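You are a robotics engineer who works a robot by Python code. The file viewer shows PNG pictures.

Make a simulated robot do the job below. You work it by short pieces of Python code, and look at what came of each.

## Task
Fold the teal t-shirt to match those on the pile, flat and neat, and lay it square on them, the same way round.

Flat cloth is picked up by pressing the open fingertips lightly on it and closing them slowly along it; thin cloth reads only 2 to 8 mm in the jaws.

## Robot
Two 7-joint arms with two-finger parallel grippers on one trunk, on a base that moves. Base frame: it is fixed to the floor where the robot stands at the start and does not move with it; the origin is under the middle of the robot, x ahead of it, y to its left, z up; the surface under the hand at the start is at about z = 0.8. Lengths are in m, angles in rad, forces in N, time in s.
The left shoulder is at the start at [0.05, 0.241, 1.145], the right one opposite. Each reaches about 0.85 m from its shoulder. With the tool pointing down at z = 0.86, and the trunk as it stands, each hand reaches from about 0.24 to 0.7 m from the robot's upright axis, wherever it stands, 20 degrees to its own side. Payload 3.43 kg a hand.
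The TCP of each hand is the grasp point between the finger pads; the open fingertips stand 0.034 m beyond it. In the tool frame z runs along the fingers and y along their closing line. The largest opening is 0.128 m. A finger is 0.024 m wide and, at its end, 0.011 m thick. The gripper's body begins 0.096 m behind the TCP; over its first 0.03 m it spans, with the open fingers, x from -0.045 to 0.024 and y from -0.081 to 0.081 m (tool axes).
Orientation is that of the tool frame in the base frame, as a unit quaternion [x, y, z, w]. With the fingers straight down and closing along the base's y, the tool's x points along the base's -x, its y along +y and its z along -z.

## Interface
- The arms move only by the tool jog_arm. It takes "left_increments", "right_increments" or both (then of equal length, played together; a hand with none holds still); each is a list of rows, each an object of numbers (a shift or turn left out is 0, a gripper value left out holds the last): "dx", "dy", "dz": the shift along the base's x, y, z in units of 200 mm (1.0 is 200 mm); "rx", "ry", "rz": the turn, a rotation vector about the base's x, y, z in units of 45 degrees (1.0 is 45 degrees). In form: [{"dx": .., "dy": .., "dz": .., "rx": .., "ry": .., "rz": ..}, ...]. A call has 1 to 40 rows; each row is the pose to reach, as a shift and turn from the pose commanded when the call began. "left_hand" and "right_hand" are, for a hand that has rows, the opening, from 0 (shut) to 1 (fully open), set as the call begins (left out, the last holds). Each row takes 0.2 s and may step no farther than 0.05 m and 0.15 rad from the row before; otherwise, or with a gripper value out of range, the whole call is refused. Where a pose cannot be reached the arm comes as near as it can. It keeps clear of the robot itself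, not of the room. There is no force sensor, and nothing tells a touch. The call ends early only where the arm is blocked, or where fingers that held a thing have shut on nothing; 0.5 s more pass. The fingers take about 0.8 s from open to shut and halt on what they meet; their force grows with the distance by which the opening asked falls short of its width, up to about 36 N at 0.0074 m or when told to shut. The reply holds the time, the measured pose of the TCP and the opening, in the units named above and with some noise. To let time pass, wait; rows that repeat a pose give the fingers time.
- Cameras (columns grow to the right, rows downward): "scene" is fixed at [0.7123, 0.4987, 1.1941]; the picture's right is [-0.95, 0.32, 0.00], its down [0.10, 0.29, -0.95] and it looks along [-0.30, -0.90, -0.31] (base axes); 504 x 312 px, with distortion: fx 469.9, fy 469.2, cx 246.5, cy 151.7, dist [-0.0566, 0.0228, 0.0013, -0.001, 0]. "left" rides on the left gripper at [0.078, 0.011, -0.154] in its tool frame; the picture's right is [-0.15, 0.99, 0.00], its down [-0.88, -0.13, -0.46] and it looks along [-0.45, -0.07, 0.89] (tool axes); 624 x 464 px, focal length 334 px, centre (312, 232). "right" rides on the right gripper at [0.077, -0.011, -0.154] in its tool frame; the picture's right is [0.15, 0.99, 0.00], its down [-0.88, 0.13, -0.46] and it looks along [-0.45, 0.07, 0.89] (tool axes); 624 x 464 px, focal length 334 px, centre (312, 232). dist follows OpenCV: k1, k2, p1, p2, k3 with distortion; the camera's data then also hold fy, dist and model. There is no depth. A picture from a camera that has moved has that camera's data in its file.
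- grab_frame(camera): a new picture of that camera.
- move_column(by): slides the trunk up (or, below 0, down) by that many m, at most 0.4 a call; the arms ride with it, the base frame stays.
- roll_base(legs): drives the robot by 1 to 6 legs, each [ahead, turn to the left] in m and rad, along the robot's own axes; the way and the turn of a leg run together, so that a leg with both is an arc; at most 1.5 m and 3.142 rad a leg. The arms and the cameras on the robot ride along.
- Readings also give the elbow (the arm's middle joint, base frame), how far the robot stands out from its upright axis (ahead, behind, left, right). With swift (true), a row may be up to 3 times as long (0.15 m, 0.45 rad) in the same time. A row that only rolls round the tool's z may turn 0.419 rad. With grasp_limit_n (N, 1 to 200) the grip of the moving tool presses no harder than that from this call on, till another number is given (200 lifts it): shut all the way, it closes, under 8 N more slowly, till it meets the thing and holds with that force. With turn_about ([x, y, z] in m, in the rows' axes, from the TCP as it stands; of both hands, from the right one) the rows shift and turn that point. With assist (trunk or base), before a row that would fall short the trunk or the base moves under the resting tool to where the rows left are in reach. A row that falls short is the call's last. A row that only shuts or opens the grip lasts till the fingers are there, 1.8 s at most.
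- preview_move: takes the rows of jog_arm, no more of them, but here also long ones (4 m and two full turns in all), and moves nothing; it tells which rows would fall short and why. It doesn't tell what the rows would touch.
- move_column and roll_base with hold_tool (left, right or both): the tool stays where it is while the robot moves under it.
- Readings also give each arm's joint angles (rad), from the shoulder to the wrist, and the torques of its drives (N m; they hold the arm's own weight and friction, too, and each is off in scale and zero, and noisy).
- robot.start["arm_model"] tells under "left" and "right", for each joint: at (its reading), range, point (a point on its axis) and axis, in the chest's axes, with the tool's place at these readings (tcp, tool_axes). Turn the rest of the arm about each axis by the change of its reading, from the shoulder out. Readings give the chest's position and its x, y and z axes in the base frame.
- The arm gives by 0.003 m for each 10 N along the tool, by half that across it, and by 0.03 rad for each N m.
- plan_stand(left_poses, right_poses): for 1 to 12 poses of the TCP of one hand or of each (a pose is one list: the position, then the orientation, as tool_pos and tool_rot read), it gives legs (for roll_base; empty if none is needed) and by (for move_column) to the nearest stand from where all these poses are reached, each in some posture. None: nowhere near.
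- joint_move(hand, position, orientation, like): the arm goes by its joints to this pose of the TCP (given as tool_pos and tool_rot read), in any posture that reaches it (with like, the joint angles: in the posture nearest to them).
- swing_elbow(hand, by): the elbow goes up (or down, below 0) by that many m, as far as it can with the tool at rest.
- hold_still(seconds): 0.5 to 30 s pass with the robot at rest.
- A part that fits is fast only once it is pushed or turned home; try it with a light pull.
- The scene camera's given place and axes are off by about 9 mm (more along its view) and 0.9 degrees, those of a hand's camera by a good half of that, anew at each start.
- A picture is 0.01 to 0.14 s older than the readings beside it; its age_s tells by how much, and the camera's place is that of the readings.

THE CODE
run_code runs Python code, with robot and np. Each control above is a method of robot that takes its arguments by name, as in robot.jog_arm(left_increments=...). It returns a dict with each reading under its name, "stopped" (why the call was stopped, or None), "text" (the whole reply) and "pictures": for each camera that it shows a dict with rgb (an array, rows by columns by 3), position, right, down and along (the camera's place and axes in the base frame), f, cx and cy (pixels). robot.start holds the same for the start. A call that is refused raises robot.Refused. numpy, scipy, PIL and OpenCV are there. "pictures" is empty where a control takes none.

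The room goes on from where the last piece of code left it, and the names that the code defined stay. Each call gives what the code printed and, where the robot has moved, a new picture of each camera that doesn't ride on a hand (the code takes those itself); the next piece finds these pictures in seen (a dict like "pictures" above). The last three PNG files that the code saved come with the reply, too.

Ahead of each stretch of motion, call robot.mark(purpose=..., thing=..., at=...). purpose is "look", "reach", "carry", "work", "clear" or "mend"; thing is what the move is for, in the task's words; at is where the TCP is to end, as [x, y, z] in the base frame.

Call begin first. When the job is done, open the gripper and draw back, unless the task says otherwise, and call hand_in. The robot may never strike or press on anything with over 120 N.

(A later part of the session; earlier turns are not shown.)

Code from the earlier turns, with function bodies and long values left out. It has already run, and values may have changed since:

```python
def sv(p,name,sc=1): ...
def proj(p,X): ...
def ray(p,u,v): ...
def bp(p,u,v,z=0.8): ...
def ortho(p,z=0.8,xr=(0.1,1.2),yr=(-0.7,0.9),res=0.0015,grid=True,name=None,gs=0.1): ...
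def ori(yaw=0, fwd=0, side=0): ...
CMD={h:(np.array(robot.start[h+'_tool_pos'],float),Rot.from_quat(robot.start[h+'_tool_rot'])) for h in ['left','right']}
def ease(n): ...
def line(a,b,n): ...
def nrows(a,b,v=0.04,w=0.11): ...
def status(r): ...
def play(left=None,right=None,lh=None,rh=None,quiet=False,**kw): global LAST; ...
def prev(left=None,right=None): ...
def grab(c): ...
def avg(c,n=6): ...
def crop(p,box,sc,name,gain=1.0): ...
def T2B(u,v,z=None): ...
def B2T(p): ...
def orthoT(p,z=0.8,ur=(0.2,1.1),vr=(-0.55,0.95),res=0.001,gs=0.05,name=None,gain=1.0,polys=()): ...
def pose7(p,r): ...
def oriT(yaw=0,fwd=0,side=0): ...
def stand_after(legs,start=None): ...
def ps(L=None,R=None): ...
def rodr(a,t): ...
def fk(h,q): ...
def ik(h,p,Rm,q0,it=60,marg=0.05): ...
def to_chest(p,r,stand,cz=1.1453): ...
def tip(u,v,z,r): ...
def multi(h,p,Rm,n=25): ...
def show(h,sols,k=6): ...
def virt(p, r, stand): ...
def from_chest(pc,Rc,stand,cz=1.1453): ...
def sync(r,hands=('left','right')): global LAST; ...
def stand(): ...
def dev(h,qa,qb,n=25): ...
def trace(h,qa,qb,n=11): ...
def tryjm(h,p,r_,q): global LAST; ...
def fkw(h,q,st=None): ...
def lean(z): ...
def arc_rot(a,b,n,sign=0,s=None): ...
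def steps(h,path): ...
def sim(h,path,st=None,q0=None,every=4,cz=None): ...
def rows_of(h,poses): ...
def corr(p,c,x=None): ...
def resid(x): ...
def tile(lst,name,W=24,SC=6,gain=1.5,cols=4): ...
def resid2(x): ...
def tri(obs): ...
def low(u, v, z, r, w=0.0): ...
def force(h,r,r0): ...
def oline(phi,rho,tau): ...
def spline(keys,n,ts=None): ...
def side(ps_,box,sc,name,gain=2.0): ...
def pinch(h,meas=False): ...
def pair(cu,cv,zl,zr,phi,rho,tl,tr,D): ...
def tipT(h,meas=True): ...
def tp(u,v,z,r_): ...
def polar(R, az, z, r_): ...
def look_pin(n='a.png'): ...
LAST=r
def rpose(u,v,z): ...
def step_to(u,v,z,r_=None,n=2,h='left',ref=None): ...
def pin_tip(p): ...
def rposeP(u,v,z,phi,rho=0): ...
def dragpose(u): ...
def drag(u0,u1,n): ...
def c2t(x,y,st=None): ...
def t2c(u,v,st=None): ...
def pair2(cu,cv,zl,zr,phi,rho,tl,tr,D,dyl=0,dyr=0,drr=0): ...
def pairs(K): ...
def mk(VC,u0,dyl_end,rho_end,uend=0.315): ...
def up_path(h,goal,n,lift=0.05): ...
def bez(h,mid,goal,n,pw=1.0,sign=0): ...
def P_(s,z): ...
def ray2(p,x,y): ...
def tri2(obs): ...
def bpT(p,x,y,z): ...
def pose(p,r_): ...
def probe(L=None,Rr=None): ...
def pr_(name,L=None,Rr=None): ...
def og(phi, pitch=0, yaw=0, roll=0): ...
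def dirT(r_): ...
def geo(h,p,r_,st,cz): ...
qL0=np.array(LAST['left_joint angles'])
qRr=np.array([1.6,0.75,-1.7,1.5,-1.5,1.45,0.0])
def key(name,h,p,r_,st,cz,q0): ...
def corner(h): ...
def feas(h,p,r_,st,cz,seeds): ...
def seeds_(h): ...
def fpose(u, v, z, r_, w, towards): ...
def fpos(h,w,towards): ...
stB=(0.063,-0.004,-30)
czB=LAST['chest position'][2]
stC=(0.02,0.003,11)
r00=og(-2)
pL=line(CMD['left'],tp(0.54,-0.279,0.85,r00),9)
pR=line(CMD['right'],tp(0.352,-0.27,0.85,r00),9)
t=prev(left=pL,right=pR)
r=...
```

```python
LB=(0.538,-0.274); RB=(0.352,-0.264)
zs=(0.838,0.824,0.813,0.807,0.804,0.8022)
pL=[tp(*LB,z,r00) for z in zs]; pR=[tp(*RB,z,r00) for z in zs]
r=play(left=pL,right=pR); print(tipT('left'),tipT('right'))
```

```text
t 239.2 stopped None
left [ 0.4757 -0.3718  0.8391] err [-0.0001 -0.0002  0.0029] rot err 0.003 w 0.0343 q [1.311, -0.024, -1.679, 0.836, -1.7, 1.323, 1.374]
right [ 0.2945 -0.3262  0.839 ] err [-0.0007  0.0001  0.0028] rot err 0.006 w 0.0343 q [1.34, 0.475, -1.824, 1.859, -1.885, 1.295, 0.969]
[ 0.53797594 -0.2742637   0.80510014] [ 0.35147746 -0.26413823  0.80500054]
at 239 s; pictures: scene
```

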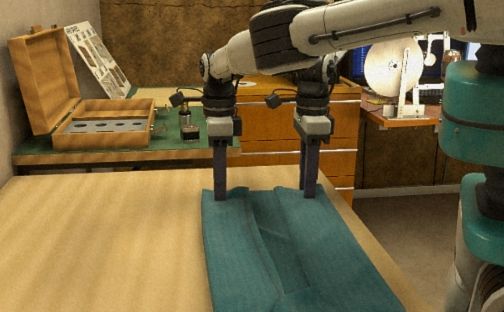

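```python
r=play(left=pL[-1:],right=pR[-1:],lh=0,rh=0,grasp_limit_n=7.5)
if min(r['left_width'],r['right_width'])>0.004:
    robot.mark(purpose='work',thing='teal t-shirt, fold the hem up to the shoulders',at=[float(x) for x in tip(0.54,0.10,0.815,r00)])
    zs=(0.807,0.816,0.83,0.846)
    r=play(left=[tp(*LB,z,r00) for z in zs],right=[tp(*RB,z,r00) for z in zs])
psn=corr(avg('scene',4),'scene'); pl=corr(avg('left',4),'left'); pr=corr(avg('right',4),'right')
crop(pl,(120,40,520,340),2,'l.png',1.5); crop(pr,(120,40,520,340),2,'r.png',1.5); crop(psn,(180,130,400,280),4,'s.png',1.5)
```

```text
t 242.5 stopped None
left [ 0.4752 -0.372   0.8392] err [-0.0006 -0.0004  0.003 ] rot err 0.008 w 0.003 q [1.311, -0.021, -1.681, 0.846, -1.703, 1.319, 1.377]
right [ 0.2951 -0.3261  0.839 ] err [-0.0001  0.0002  0.0028] rot err 0.002 w 0.0027 q [1.339, 0.475, -1.82, 1.852, -1.876, 1.293, 0.962]
at 243 s; pictures: scene, l.png, r.png, s.png
```

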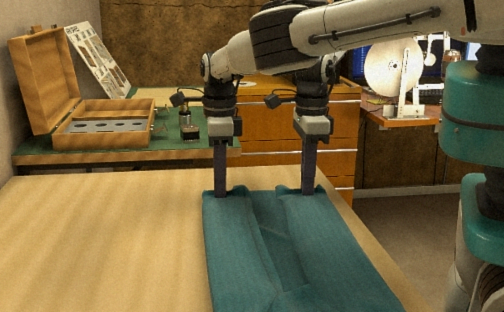

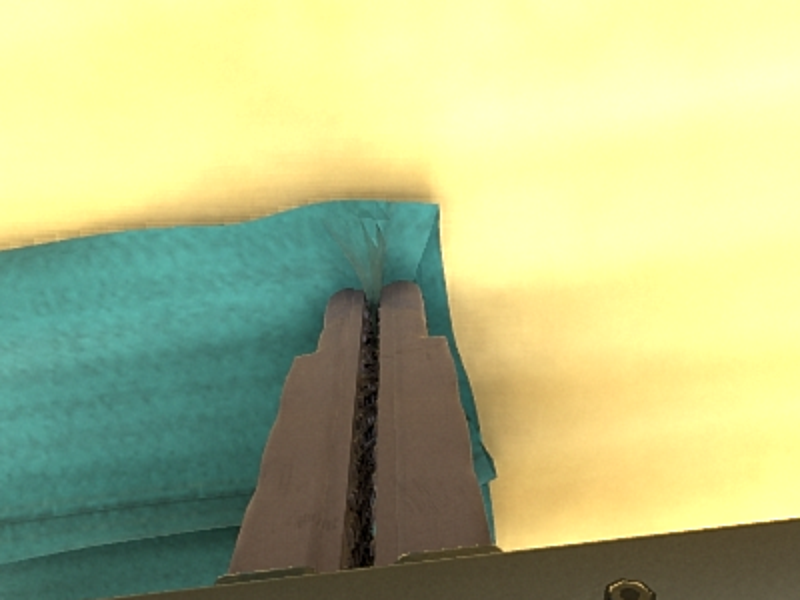

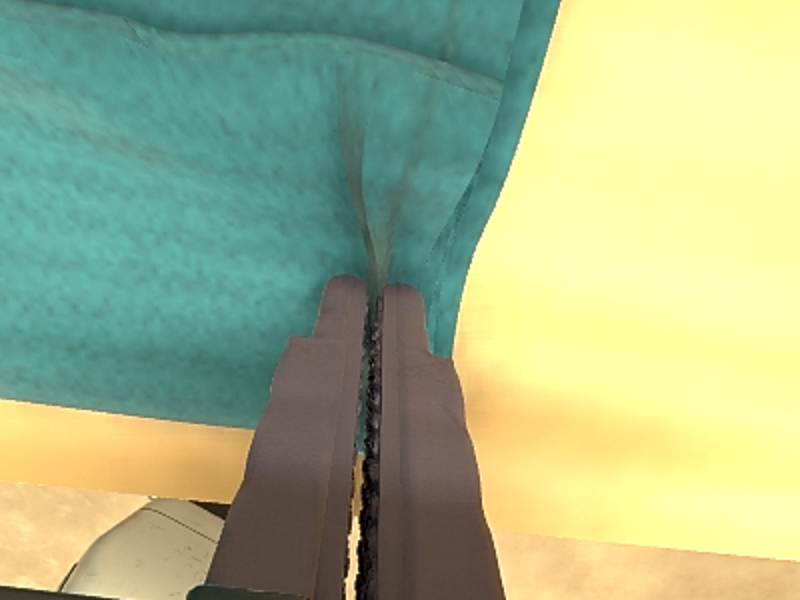

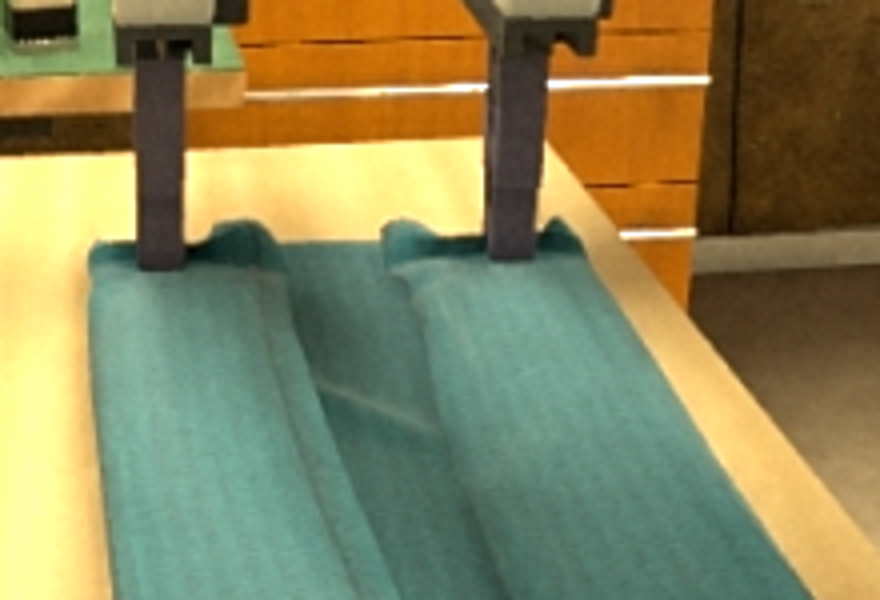

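```python
robot.mark(purpose='work',thing='teal t-shirt, fold the hem up to the shoulders',at=[float(x) for x in tip(0.54,0.10,0.815,r00)])
zs=(0.807,0.815,0.825,0.835)
r=play(left=[tp(*LB,z,r00) for z in zs],right=[tp(*RB,z,r00) for z in zs])
psn=corr(avg('scene',4),'scene'); pl=corr(avg('left',4),'left'); pr=corr(avg('right',4),'right')
crop(pl,(120,40,520,340),2,'l.png',1.5); crop(pr,(120,40,520,340),2,'r.png',1.5); crop(psn,(180,130,400,280),4,'s.png',1.5)
```

```text
t 243.8 stopped None
left [ 0.4757 -0.3715  0.8708] err [-0.0001  0.0001  0.0018] rot err 0.008 w 0.003 q [1.365, 0.01, -1.66, 0.92, -1.684, 1.372, 1.41]
right [ 0.2942 -0.3265  0.8702] err [-0.001  -0.0002  0.0012] rot err 0.004 w 0.0027 q [1.403, 0.492, -1.796, 1.904, -1.813, 1.337, 0.974]
at 244 s; pictures: scene, l.png, r.png, s.png
```

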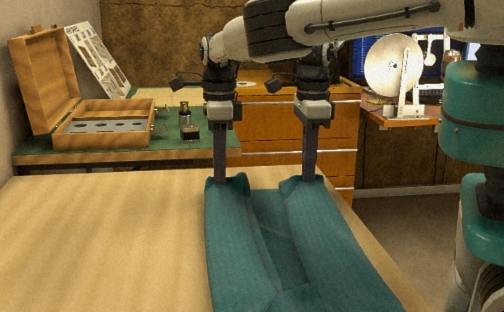

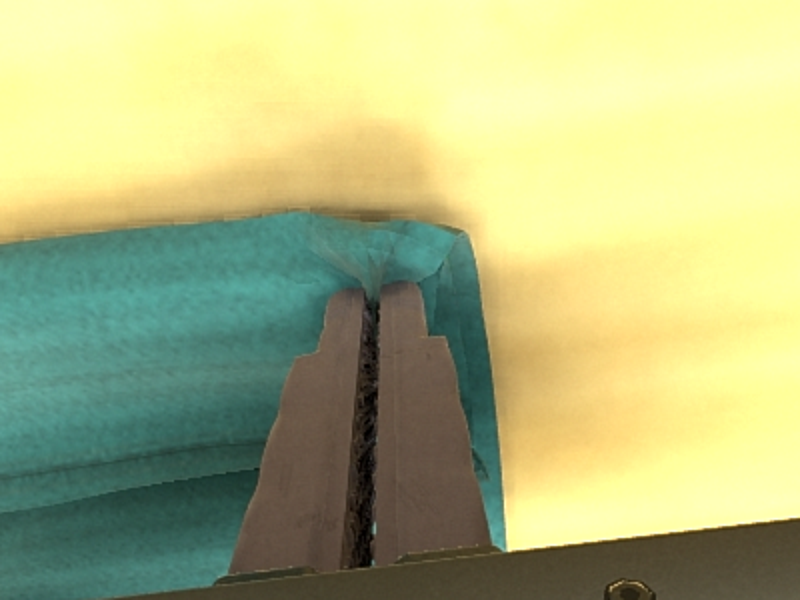

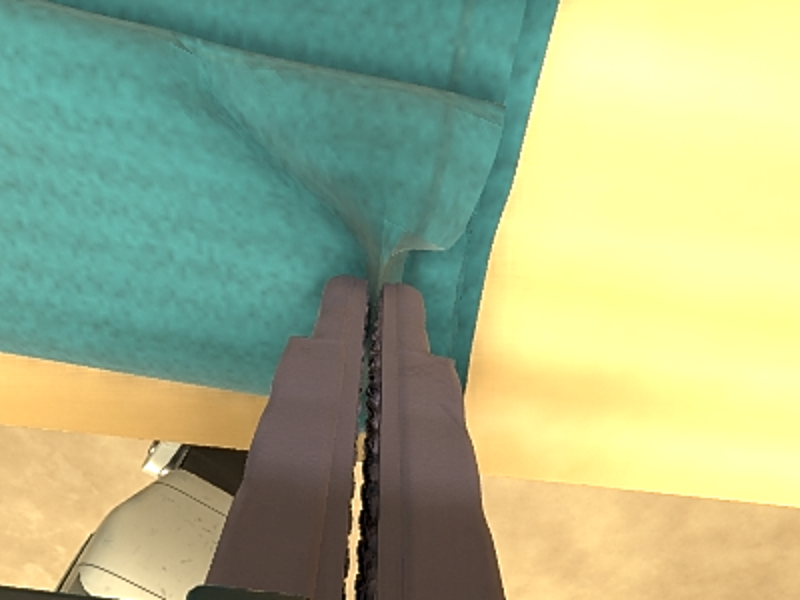

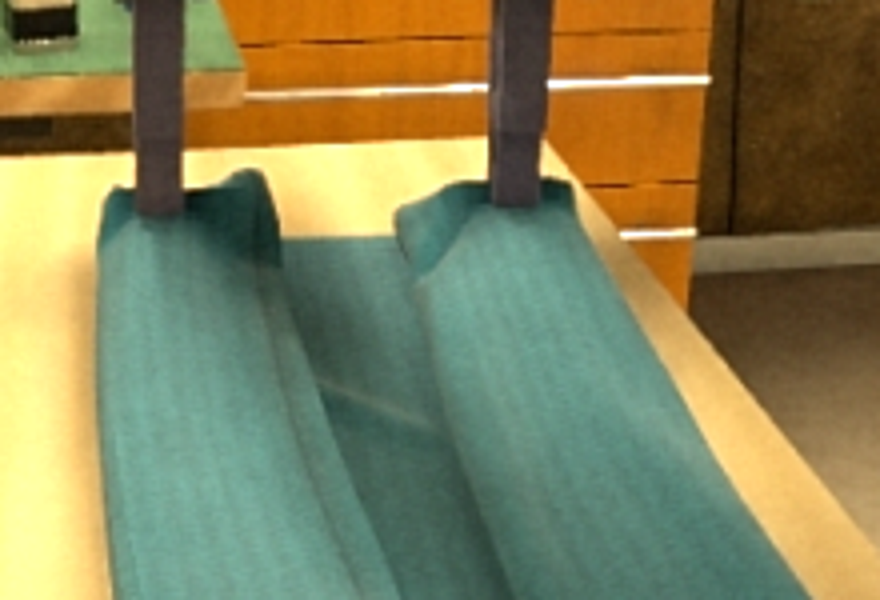

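```python
robot.mark(purpose='mend',thing='teal t-shirt, grip the hem anew at its corners',at=[float(x) for x in tip(0.566,-0.284,0.803,r00)])
zs=(0.825,0.814,0.807,0.8032)
r=play(left=[tp(*LB,z,r00) for z in zs],right=[tp(*RB,z,r00) for z in zs])
r=play(left=[tp(*LB,0.8032,r00)],right=[tp(*RB,0.8032,r00)],lh=0.042/0.128,rh=0.042/0.128,grasp_limit_n=200)
rt=og(-2,4.2)
print(dirT(rt))
pL=[tp(*LB,0.812,r00),tp(LB[0]+0.004,LB[1],0.826,r00)]; pR=[tp(*RB,0.812,r00),tp(RB[0]-0.004,RB[1],0.826,r00)]
pL+=line(pL[-1],tp(0.566,-0.284,0.836,rt),3); pR+=line(pR[-1],tp(0.318,-0.275,0.836,rt),3)
r=play(left=pL,right=pR)
pl=corr(avg('left',6),'left'); pr=corr(avg('right',6),'right')
orthoT(pl,z=0.804,ur=(0.42,0.64),vr=(-0.38,-0.18),res=0.00025,gs=0.02,name='ol.png',gain=1.3)
orthoT(pr,z=0.804,ur=(0.25,0.47),vr=(-0.38,-0.18),res=0.00025,gs=0.02,name='or.png',gain=1.3)
psn=corr(avg('scene',4),'scene'); crop(psn,(180,130,400,280),4,'s.png',1.5)
```

```text
t 245.2 stopped None
left [ 0.4754 -0.3717  0.8395] err [-0.0004 -0.0001  0.0023] rot err 0.009 w 0.003 q [1.312, -0.017, -1.679, 0.852, -1.705, 1.319, 1.379]
right [ 0.2943 -0.3262  0.8393] err [-0.0009  0.0001  0.0021] rot err 0.006 w 0.0027 q [1.346, 0.478, -1.829, 1.862, -1.881, 1.286, 0.97]
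t 245.9 stopped None
left [ 0.4754 -0.3717  0.8396] err [-0.0004 -0.0001  0.0024] rot err 0.010 w 0.0418 q [1.312, -0.026, -1.682, 0.84, -1.703, 1.326, 1.377]
right [ 0.2944 -0.3257  0.8395] err [-0.0008  0.0006  0.0023] rot err 0.006 w 0.0413 q [1.346, 0.478, -1.829, 1.864, -1.881, 1.286, 0.972]
[-0.    0.07 -1.  ]
t 247.4 stopped None
left [ 0.5007 -0.3891  0.8715] err [-0.0002  0.0001  0.0016] rot err 0.001 w 0.0421 q [1.36, -0.225, -1.656, 0.421, -1.651, 1.436, 1.148]
right [ 0.2588 -0.3321  0.8711] err [-0.0004  0.001   0.0012] rot err 0.003 w 0.0416 q [1.381, 0.646, -1.787, 2.026, -1.815, 1.286, 0.934]
at 247 s; pictures: scene, ol.png, or.png, s.png
```

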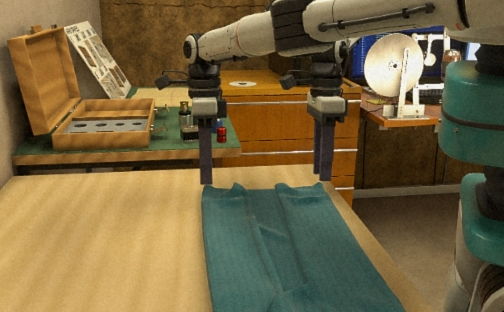

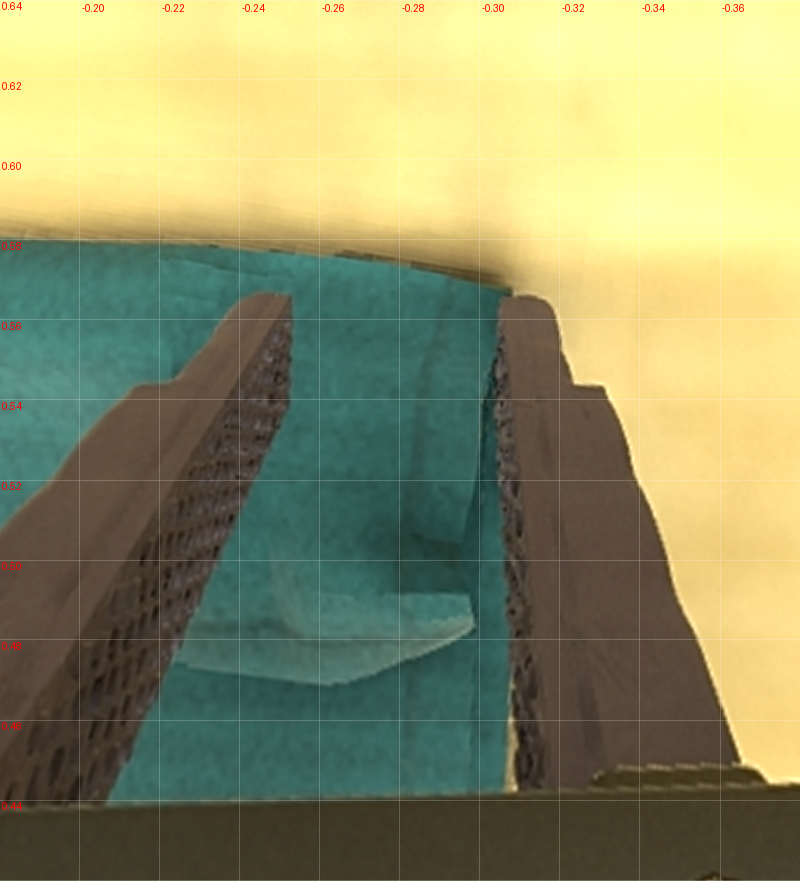

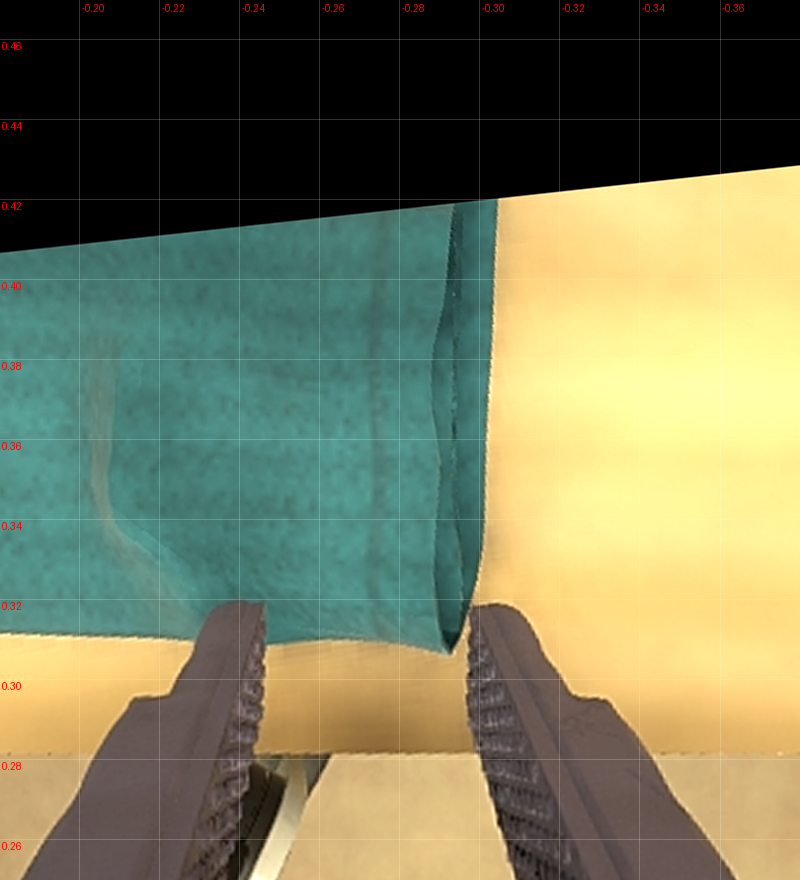

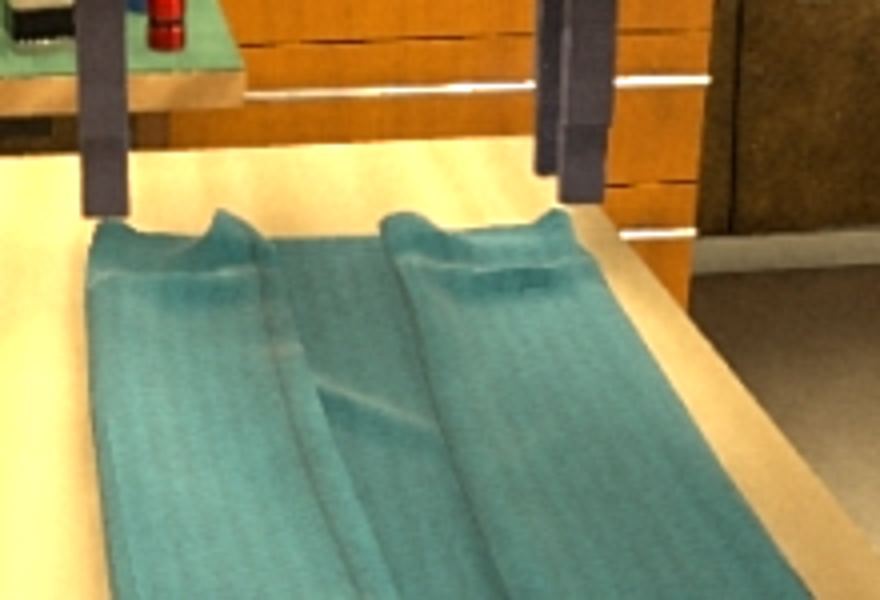

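```python
r=robot.move_column(by=-0.09,hold_tool='both'); sync(r); print(r['stopped'],stand(),r['chest position'],tipT('left'),tipT('right'),r['left_joint angles'])
print(r['text'])
```

```text
None [ 6.33657730e-02 -3.67679356e-03 -2.97137756e+01] [0.0615, -0.0157, 1.1426] [ 0.56613402 -0.28450386  0.8353892 ] [ 0.31727056 -0.27511678  0.8348892 ] [1.52, -0.136, -1.63, 0.621, -1.581, 1.569, 1.243]
time: 249.4
left_tool_pos: [0.5009, -0.3897, 0.8693]
left_tool_rot: [0.993, -0.113, 0.004, -0.036]
left_width: 0.0421
left_joint angles: [1.52, -0.136, -1.63, 0.621, -1.581, 1.569, 1.243]
left_joint torques: [15.28, -1.49, 2.88, -1.06, 0.1, -0.13, -0.05]
left_elbow: [0.447, -0.111, 1.126]
right_tool_pos: [0.2584, -0.333, 0.8688]
right_tool_rot: [0.993, -0.113, 0.004, -0.036]
right_width: 0.0416
right_joint angles: [1.555, 0.677, -1.688, 2.108, -1.604, 1.41, 0.946]
right_joint torques: [10.37, 0.18, 7.28, -0.26, 0.02, -0.13, -0.08]
right_elbow: [0.018, -0.532, 1.136]
trunk travel left (down, up): [-0.314, 0.088]
robot x, y, heading: [0.058, -0.015, -0.709]
stands out: [0.68, 0.28, 0.3, 0.48]
chest position: [0.0615, -0.0157, 1.1426]
chest axes: [[0.758, -0.6523, 0.0002], [0.6523, 0.758, -0.0001], [-0.0001, 0.0002, 1.0]]
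at 249 s; pictures: scene
```

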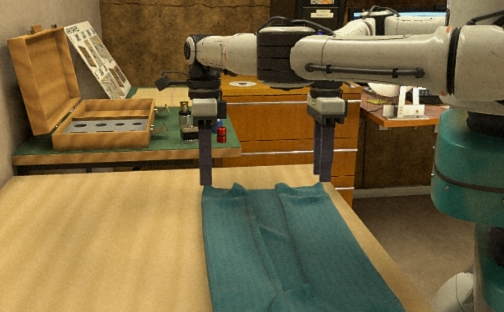

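```python
LB=(0.563,-0.292); RB=(0.317,-0.283)
REF=LAST
pL=[tp(0.564,-0.290,0.828,rt)]+[tp(*LB,z,rt) for z in (0.818,0.81,0.805,0.8018)]
pR=[tp(0.317,-0.281,0.828,rt)]+[tp(*RB,z,rt) for z in (0.818,0.81,0.805,0.8018)]
t=prev(left=pL,right=pR); print(t)
if t.startswith('every row'):
    r=play(left=pL,right=pR); print(tipT('left'),tipT('right'),force('left',r,REF),force('right',r,REF))
    pl=corr(avg('left',4),'left'); pr=corr(avg('right',4),'right')
    crop(pl,(200,100,440,300),4,'l.png',1.5); crop(pr,(200,100,440,300),4,'r.png',1.5)
```

```text
every row is in reach
t 250.7 stopped None
left [ 0.4958 -0.3962  0.8368] err [-0.0007  0.0003  0.0011] rot err 0.004 w 0.0421 q [1.461, -0.201, -1.651, 0.511, -1.6, 1.518, 1.203]
right [ 0.2566 -0.3407  0.8365] err [-0.0001  0.      0.0008] rot err 0.003 w 0.0416 q [1.492, 0.689, -1.728, 2.08, -1.681, 1.361, 0.916]
[ 0.56243037 -0.29178469  0.80289477] [ 0.31697286 -0.28301876  0.8025892 ] [ 0.4 -0.3  3.2] [ 2.5  0.7 -1.4]
at 251 s; pictures: scene, l.png, r.png
```

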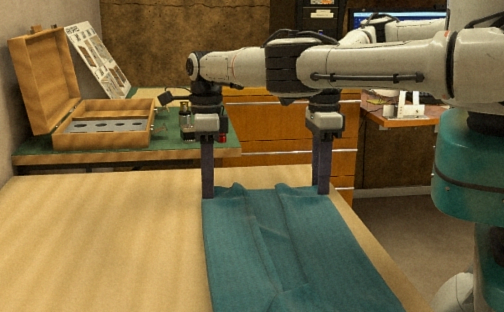

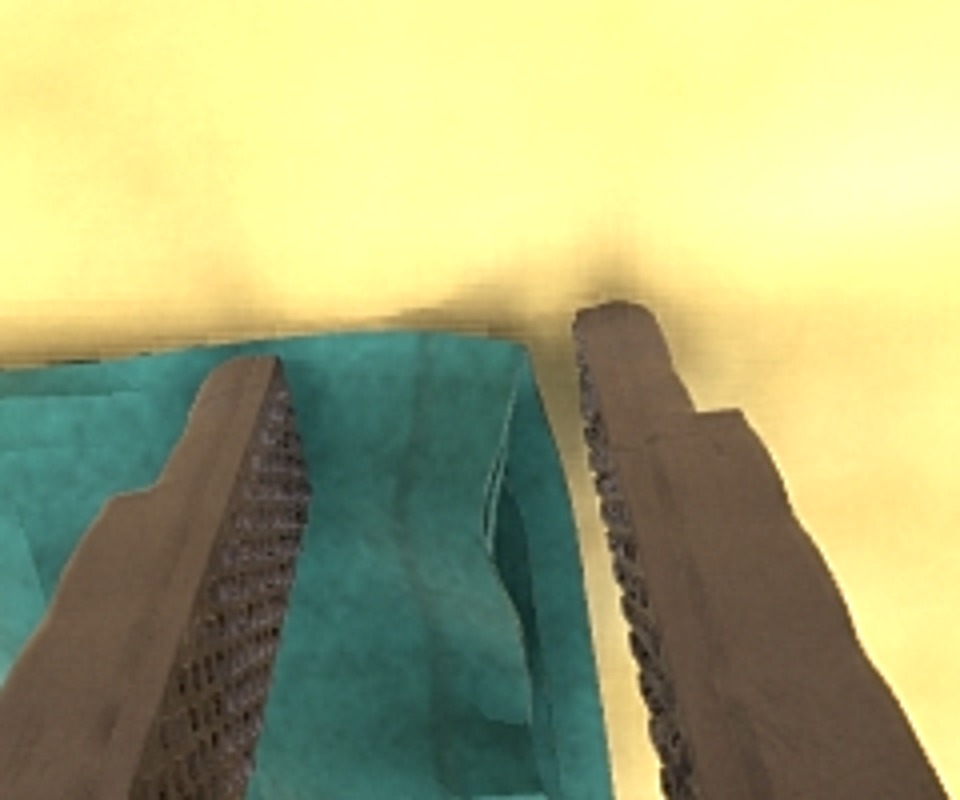

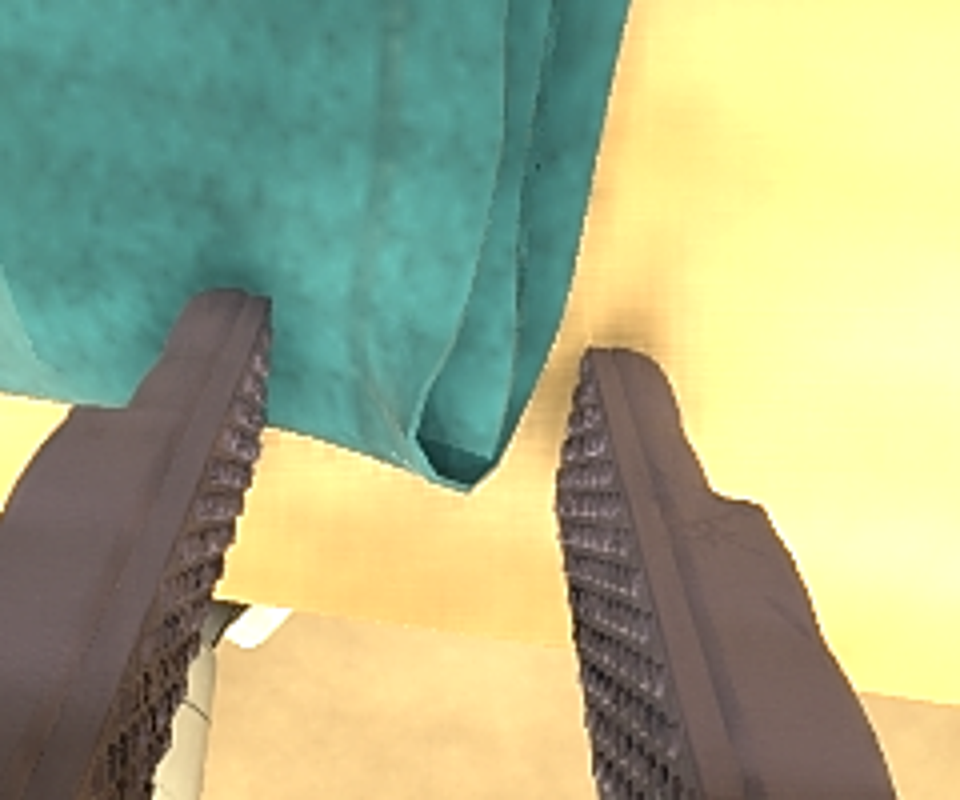

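```python
r=play(left=[tp(*LB,0.8014,rt)],right=[tp(*RB,0.8012,rt)],lh=0.026/0.128,rh=0.026/0.128,grasp_limit_n=7.5)
print(tipT('left'),tipT('right'))
pl=corr(avg('left',4),'left'); pr=corr(avg('right',4),'right')
crop(pl,(200,100,440,300),4,'l.png',1.5); crop(pr,(200,100,440,300),4,'r.png',1.5)
```

```text
t 252.6 stopped None
left [ 0.4965 -0.3953  0.837 ] err [0.     0.0012 0.0017] rot err 0.006 w 0.0257 q [1.461, -0.206, -1.651, 0.496, -1.599, 1.524, 1.189]
right [ 0.2576 -0.3396  0.8368] err [0.0009 0.0011 0.0017] rot err 0.005 w 0.0243 q [1.491, 0.688, -1.726, 2.079, -1.679, 1.361, 0.911]
[ 0.56280491 -0.29064383  0.80310396] [ 0.31773424 -0.2816799   0.8028942 ]
at 253 s; pictures: scene, l.png, r.png
```

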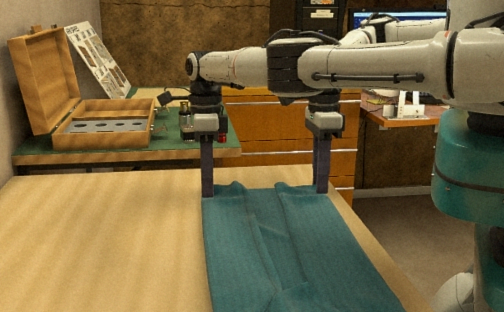

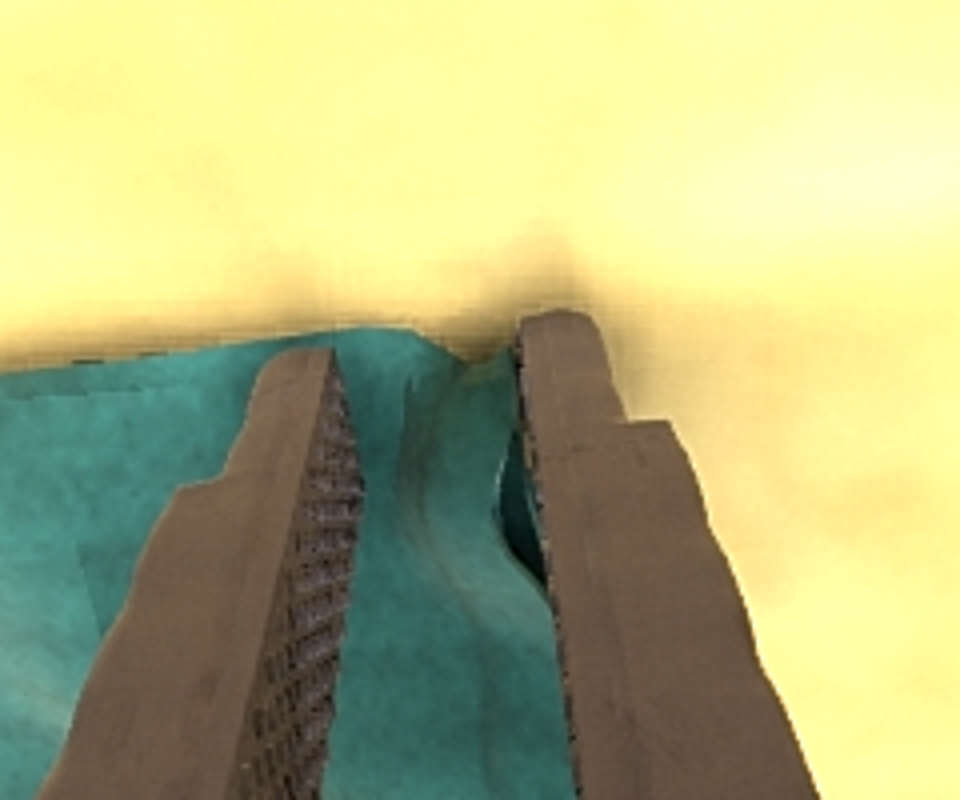

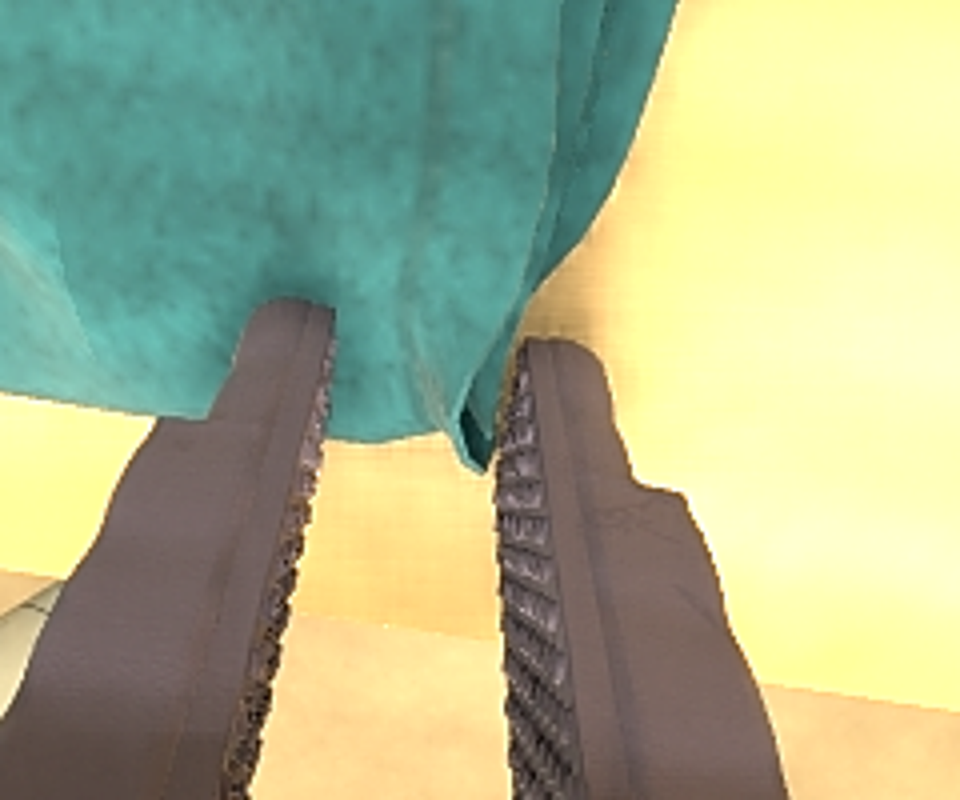

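```python
rt2=og(-2,6.0)
r=play(left=[tp(*LB,0.8018,rt2)],right=[tp(*RB,0.8016,rt2)],lh=0,rh=0,grasp_limit_n=7.5)
print(tipT('left'),tipT('right'))
robot.mark(purpose='work',thing='teal t-shirt, fold the hem up to the shoulders',at=[float(x) for x in tip(0.56,0.10,0.815,r00)])
zs=(0.807,0.816,0.83,0.846)
r=play(left=[tp(LB[0],LB[1]+0.002*i,z,rt2) for i,z in enumerate(zs)],right=[tp(RB[0],RB[1]+0.002*i,z,rt2) for i,z in enumerate(zs)])
psn=corr(avg('scene',4),'scene'); pl=corr(avg('left',4),'left'); pr=corr(avg('right',4),'right')
crop(pl,(120,40,520,340),2,'l.png',1.5); crop(pr,(120,40,520,340),2,'r.png',1.5); crop(psn,(180,130,400,280),4,'s.png',1.5)
```

```text
t 255.0 stopped None
left [ 0.4963 -0.397   0.8374] err [0.     0.0005 0.0018] rot err 0.008 w 0.0059 q [1.454, -0.312, -1.658, 0.297, -1.599, 1.552, 1.093]
right [ 0.257  -0.3414  0.8373] err [0.0005 0.0004 0.0019] rot err 0.009 w 0.0046 q [1.484, 0.712, -1.716, 2.073, -1.66, 1.344, 0.878]
[ 0.5628539  -0.29126948  0.8036062 ] [ 0.31760602 -0.28253307  0.80348704]
t 257.2 stopped None
left [ 0.4969 -0.3912  0.8814] err [-0.0005  0.0005  0.0016] rot err 0.000 w 0.0049 q [1.539, -0.19, -1.63, 0.539, -1.574, 1.616, 1.213]
right [ 0.2573 -0.3356  0.8812] err [-0.0003  0.0003  0.0014] rot err 0.005 w 0.0043 q [1.557, 0.707, -1.648, 2.105, -1.557, 1.424, 0.906]
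at 257 s; pictures: scene, l.png, r.png, s.png
```

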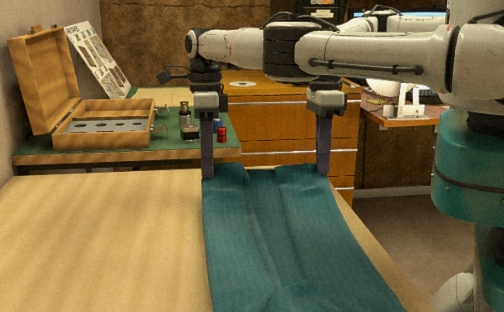

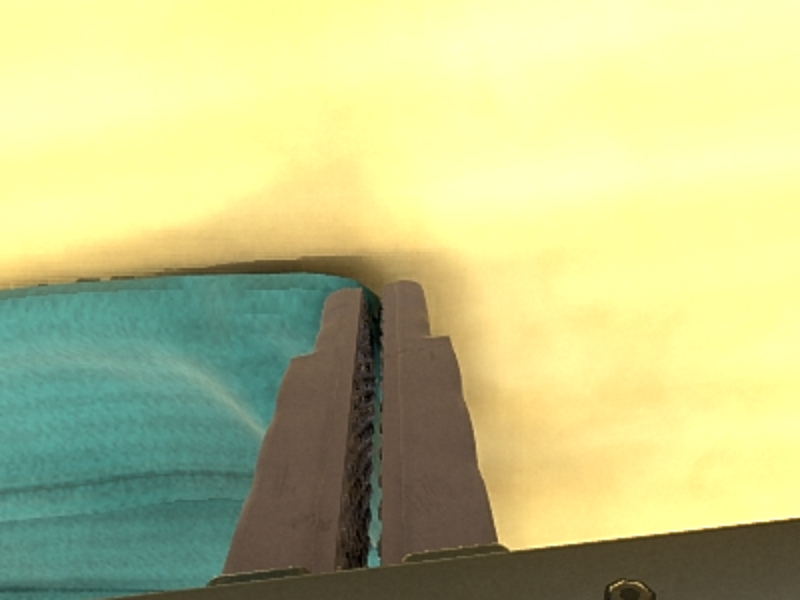

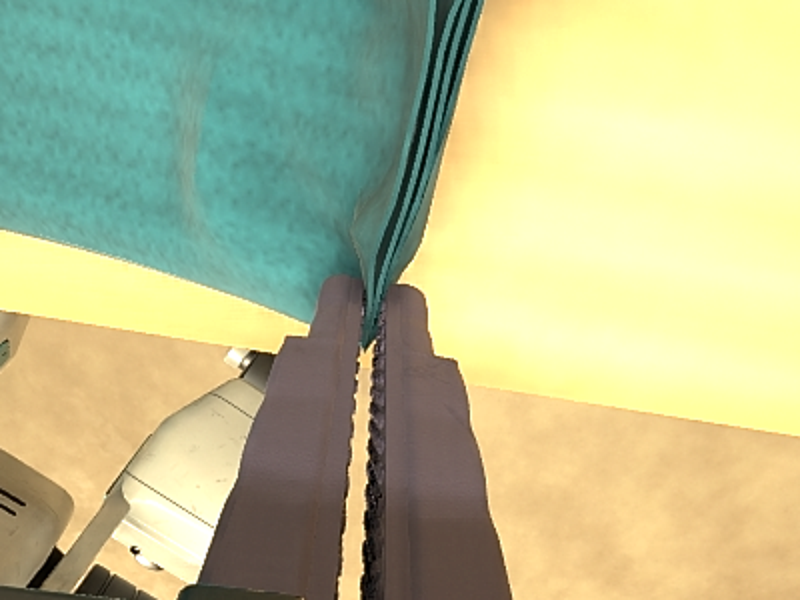

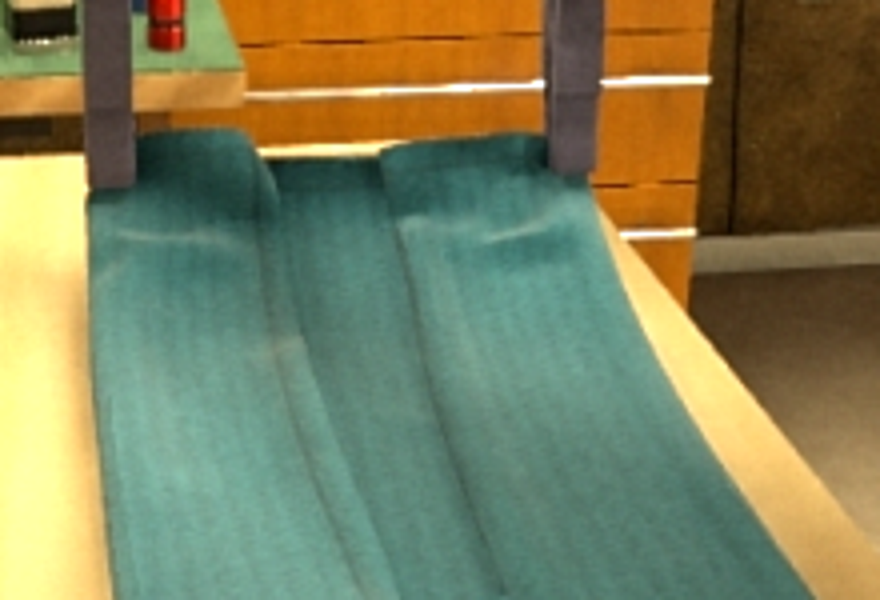

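```python
l0=tipT('left',False); q0=tipT('right',False); print(l0,q0)
# keys: v, z, pitch
K=np.array([[0,0.846,6],[0.002,0.92,-4],[0.004,1.02,-16],[0.012,1.10,-22],[0.07,1.105,-18],[0.18,1.04,-8],[0.28,0.965,-2]])
ts=[0,0.14,0.32,0.5,0.63,0.82,1]
n=26; S=spline(K,n,ts); s=ease(n)
pL=[];pR=[]
for (dv,z,pt),t in zip(S,s):
    sk=min(1,t*1.5)
    r_=og(-2*(1-sk),pt)
    pL.append(tp(l0[0]+0.004*sk,l0[1]+dv+0.0045*sk,z,r_)); pR.append(tp(q0[0]+0.0*sk,q0[1]+dv-0.0045*sk,z,r_))
print(steps('left',pL),steps('right',pR))
t=prev(left=pL,right=pR); print(t)
sim('left',pL,every=5); sim('right',pR,every=5)
```

```text
[ 0.563 -0.286  0.846] [ 0.317 -0.277  0.846]
(np.float64(0.031), 0.053) (np.float64(0.031), 0.053)
every row is in reach
l 0 [ 1.56 -0.14 -1.62  0.63 -1.57  1.61  1.25] e 0.000 elb [ 0.35  0.18 -0.01] wr [ 0.58 -0.02 -0.02]
l 5 [ 1.67  0.12 -1.5   1.03 -1.51  1.57  1.41] e 0.000 elb [0.36 0.26 0.03] wr [0.56 0.04 0.07]
l 10 [ 1.8   0.28 -1.35  1.17 -1.43  1.57  1.45] e 0.000 elb [0.34 0.31 0.07] wr [0.53 0.09 0.18]
l 15 [ 1.87  0.44 -1.31  1.32 -1.36  1.7   1.48] e 0.000 elb [0.32 0.35 0.09] wr [0.5  0.15 0.22]
l 20 [ 1.78  0.73 -1.37  1.67 -1.37  1.77  1.5 ] e 0.000 elb [0.29 0.43 0.05] wr [0.46 0.21 0.15]
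l 25 [ 1.69  0.96 -1.42  1.88 -1.42  1.75  1.46] e 0.000 elb [0.24 0.48 0.03] wr [0.43 0.26 0.09]
r 0 [ 1.58  0.69 -1.64  2.11 -1.55  1.45  0.93] e 0.000 elb [ 0.3  -0.42  0.  ] wr [ 0.37 -0.13 -0.02]
r 5 [ 1.8   0.53 -1.56  2.11 -1.4   1.69  1.08] e 0.000 elb [ 0.32 -0.38  0.06] wr [ 0.34 -0.08  0.07]
r 10 [ 2.07  0.35 -1.46  1.94 -1.19  1.96  1.09] e 0.000 elb [ 0.31 -0.33  0.14] wr [ 0.31 -0.03  0.18]
r 15 [ 2.22  0.18 -1.46  1.79 -1.02  1.91  1.13] e 0.000 elb [ 0.29 -0.28  0.19] wr [0.28 0.02 0.22]
r 20 [ 2.12 -0.04 -1.48  1.81 -1.05  1.61  1.34] e 0.000 elb [ 0.31 -0.21  0.16] wr [0.24 0.09 0.15]
r 25 [ 2.04 -0.25 -1.55  1.75 -1.14  1.43  1.45] e 0.000 elb [ 0.31 -0.14  0.14] wr [0.21 0.14 0.09]
at 257 s; pictures: scene
```

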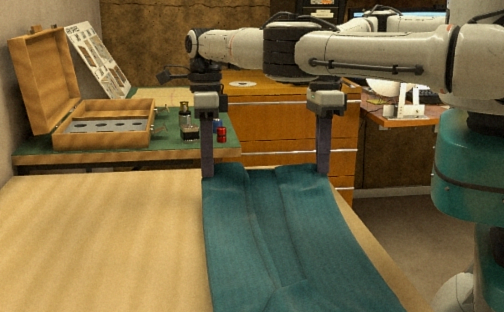

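```python
k=14
print(np.round(S[k-1],3))
r=play(left=pL[:k],right=pR[:k])
psn=corr(avg('scene',4),'scene'); pl=corr(avg('left',4),'left'); pr=corr(avg('right',4),'right')
sv(psn,'s.png',2); sv(pl,'l.png',1.3); sv(pr,'r.png',1.3)
```

```text
[  0.026   1.103 -21.193]
t 260.5 stopped None
left [ 0.5087 -0.3474  1.1367] err [-0.0006  0.0003  0.0022] rot err 0.006 w 0.0049 q [1.855, 0.328, -1.307, 1.203, -1.391, 1.627, 1.456]
right [ 0.2656 -0.2982  1.1365] err [0.0007 0.0003 0.002 ] rot err 0.003 w 0.0043 q [2.457, 0.26, -1.751, 1.834, -0.944, 1.752, 0.922]
at 261 s; pictures: scene, s.png, l.png, r.png
```

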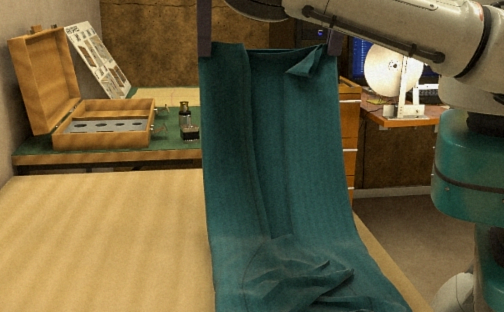

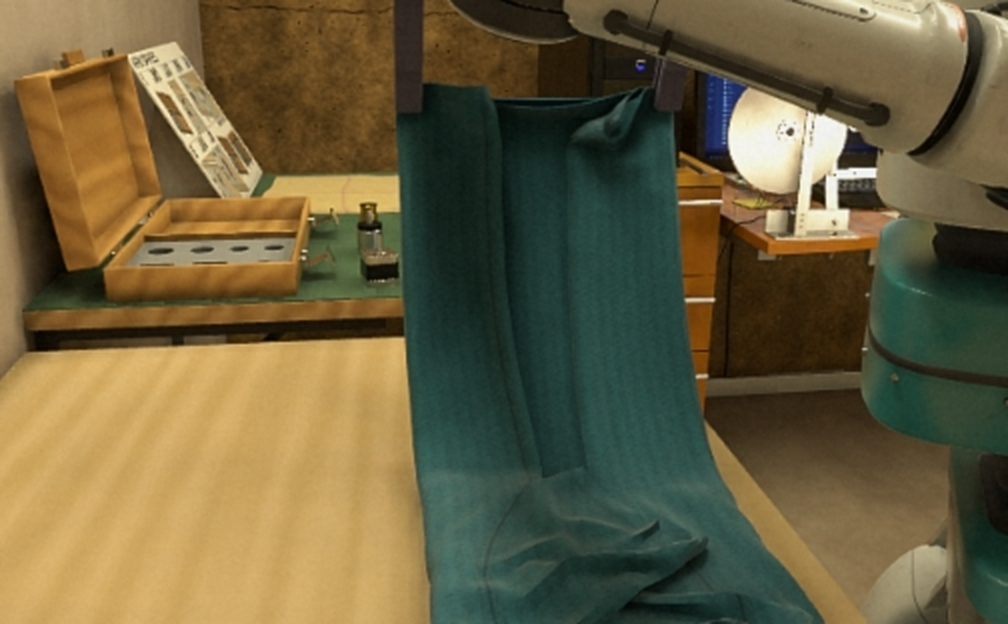

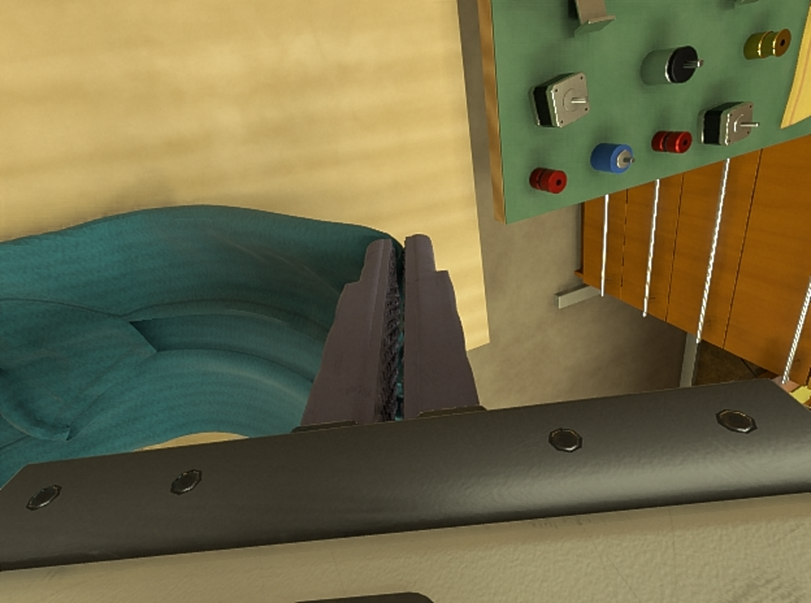

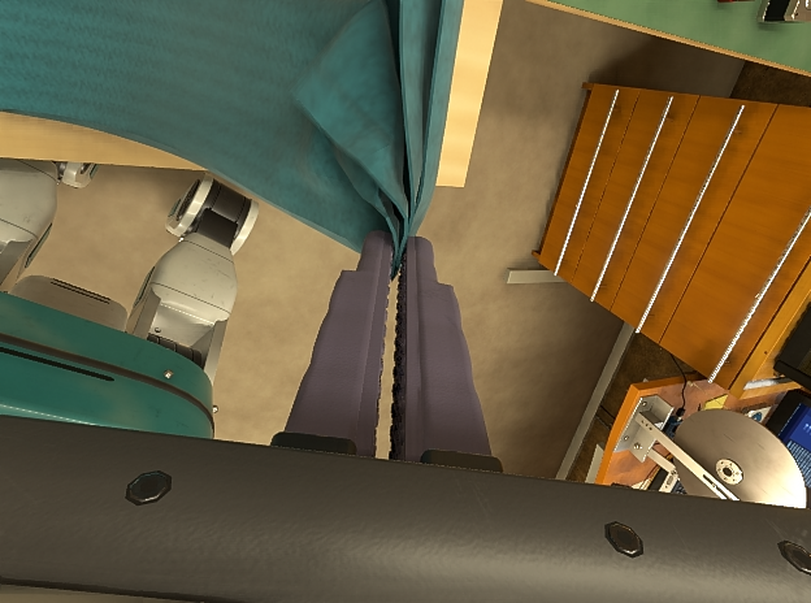

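```python
print('sleeve tip',bpT(psn,707/2,543/2,0.815) if 'dist' not in psn else B2T(bp(psn,707/2,543/2,0.815)))
r=play(left=pL[k:],right=pR[k:])
psn=corr(avg('scene',4),'scene'); pl=corr(avg('left',4),'left'); pr=corr(avg('right',4),'right')
sv(psn,'s.png',2); sv(pr,'r.png',1.3)
orthoT(pl,z=0.806,ur=(0.25,0.70),vr=(-0.25,0.35),res=0.0006,gs=0.05,name='ol.png',gain=1.6)
print(tipT('left'),tipT('right'))
```

```text
sleeve tip [0.3651662 0.0534507 0.815    ]
t 265.1 stopped None
left [ 0.5562 -0.1079  1.0004] err [-0.0003  0.0006  0.0014] rot err 0.006 w 0.0049 q [1.684, 0.958, -1.407, 1.873, -1.422, 1.763, 1.456]
right [ 0.312  -0.0607  1.0007] err [0.0009 0.0001 0.0017] rot err 0.004 w 0.0043 q [2.155, -0.251, -1.611, 1.744, -1.035, 1.342, 1.395]
[ 5.66462798e-01 -8.24391455e-04  9.66415917e-01] [ 0.31775614 -0.00122247  0.96672027]
at 265 s; pictures: scene, s.png, r.png, ol.png
```

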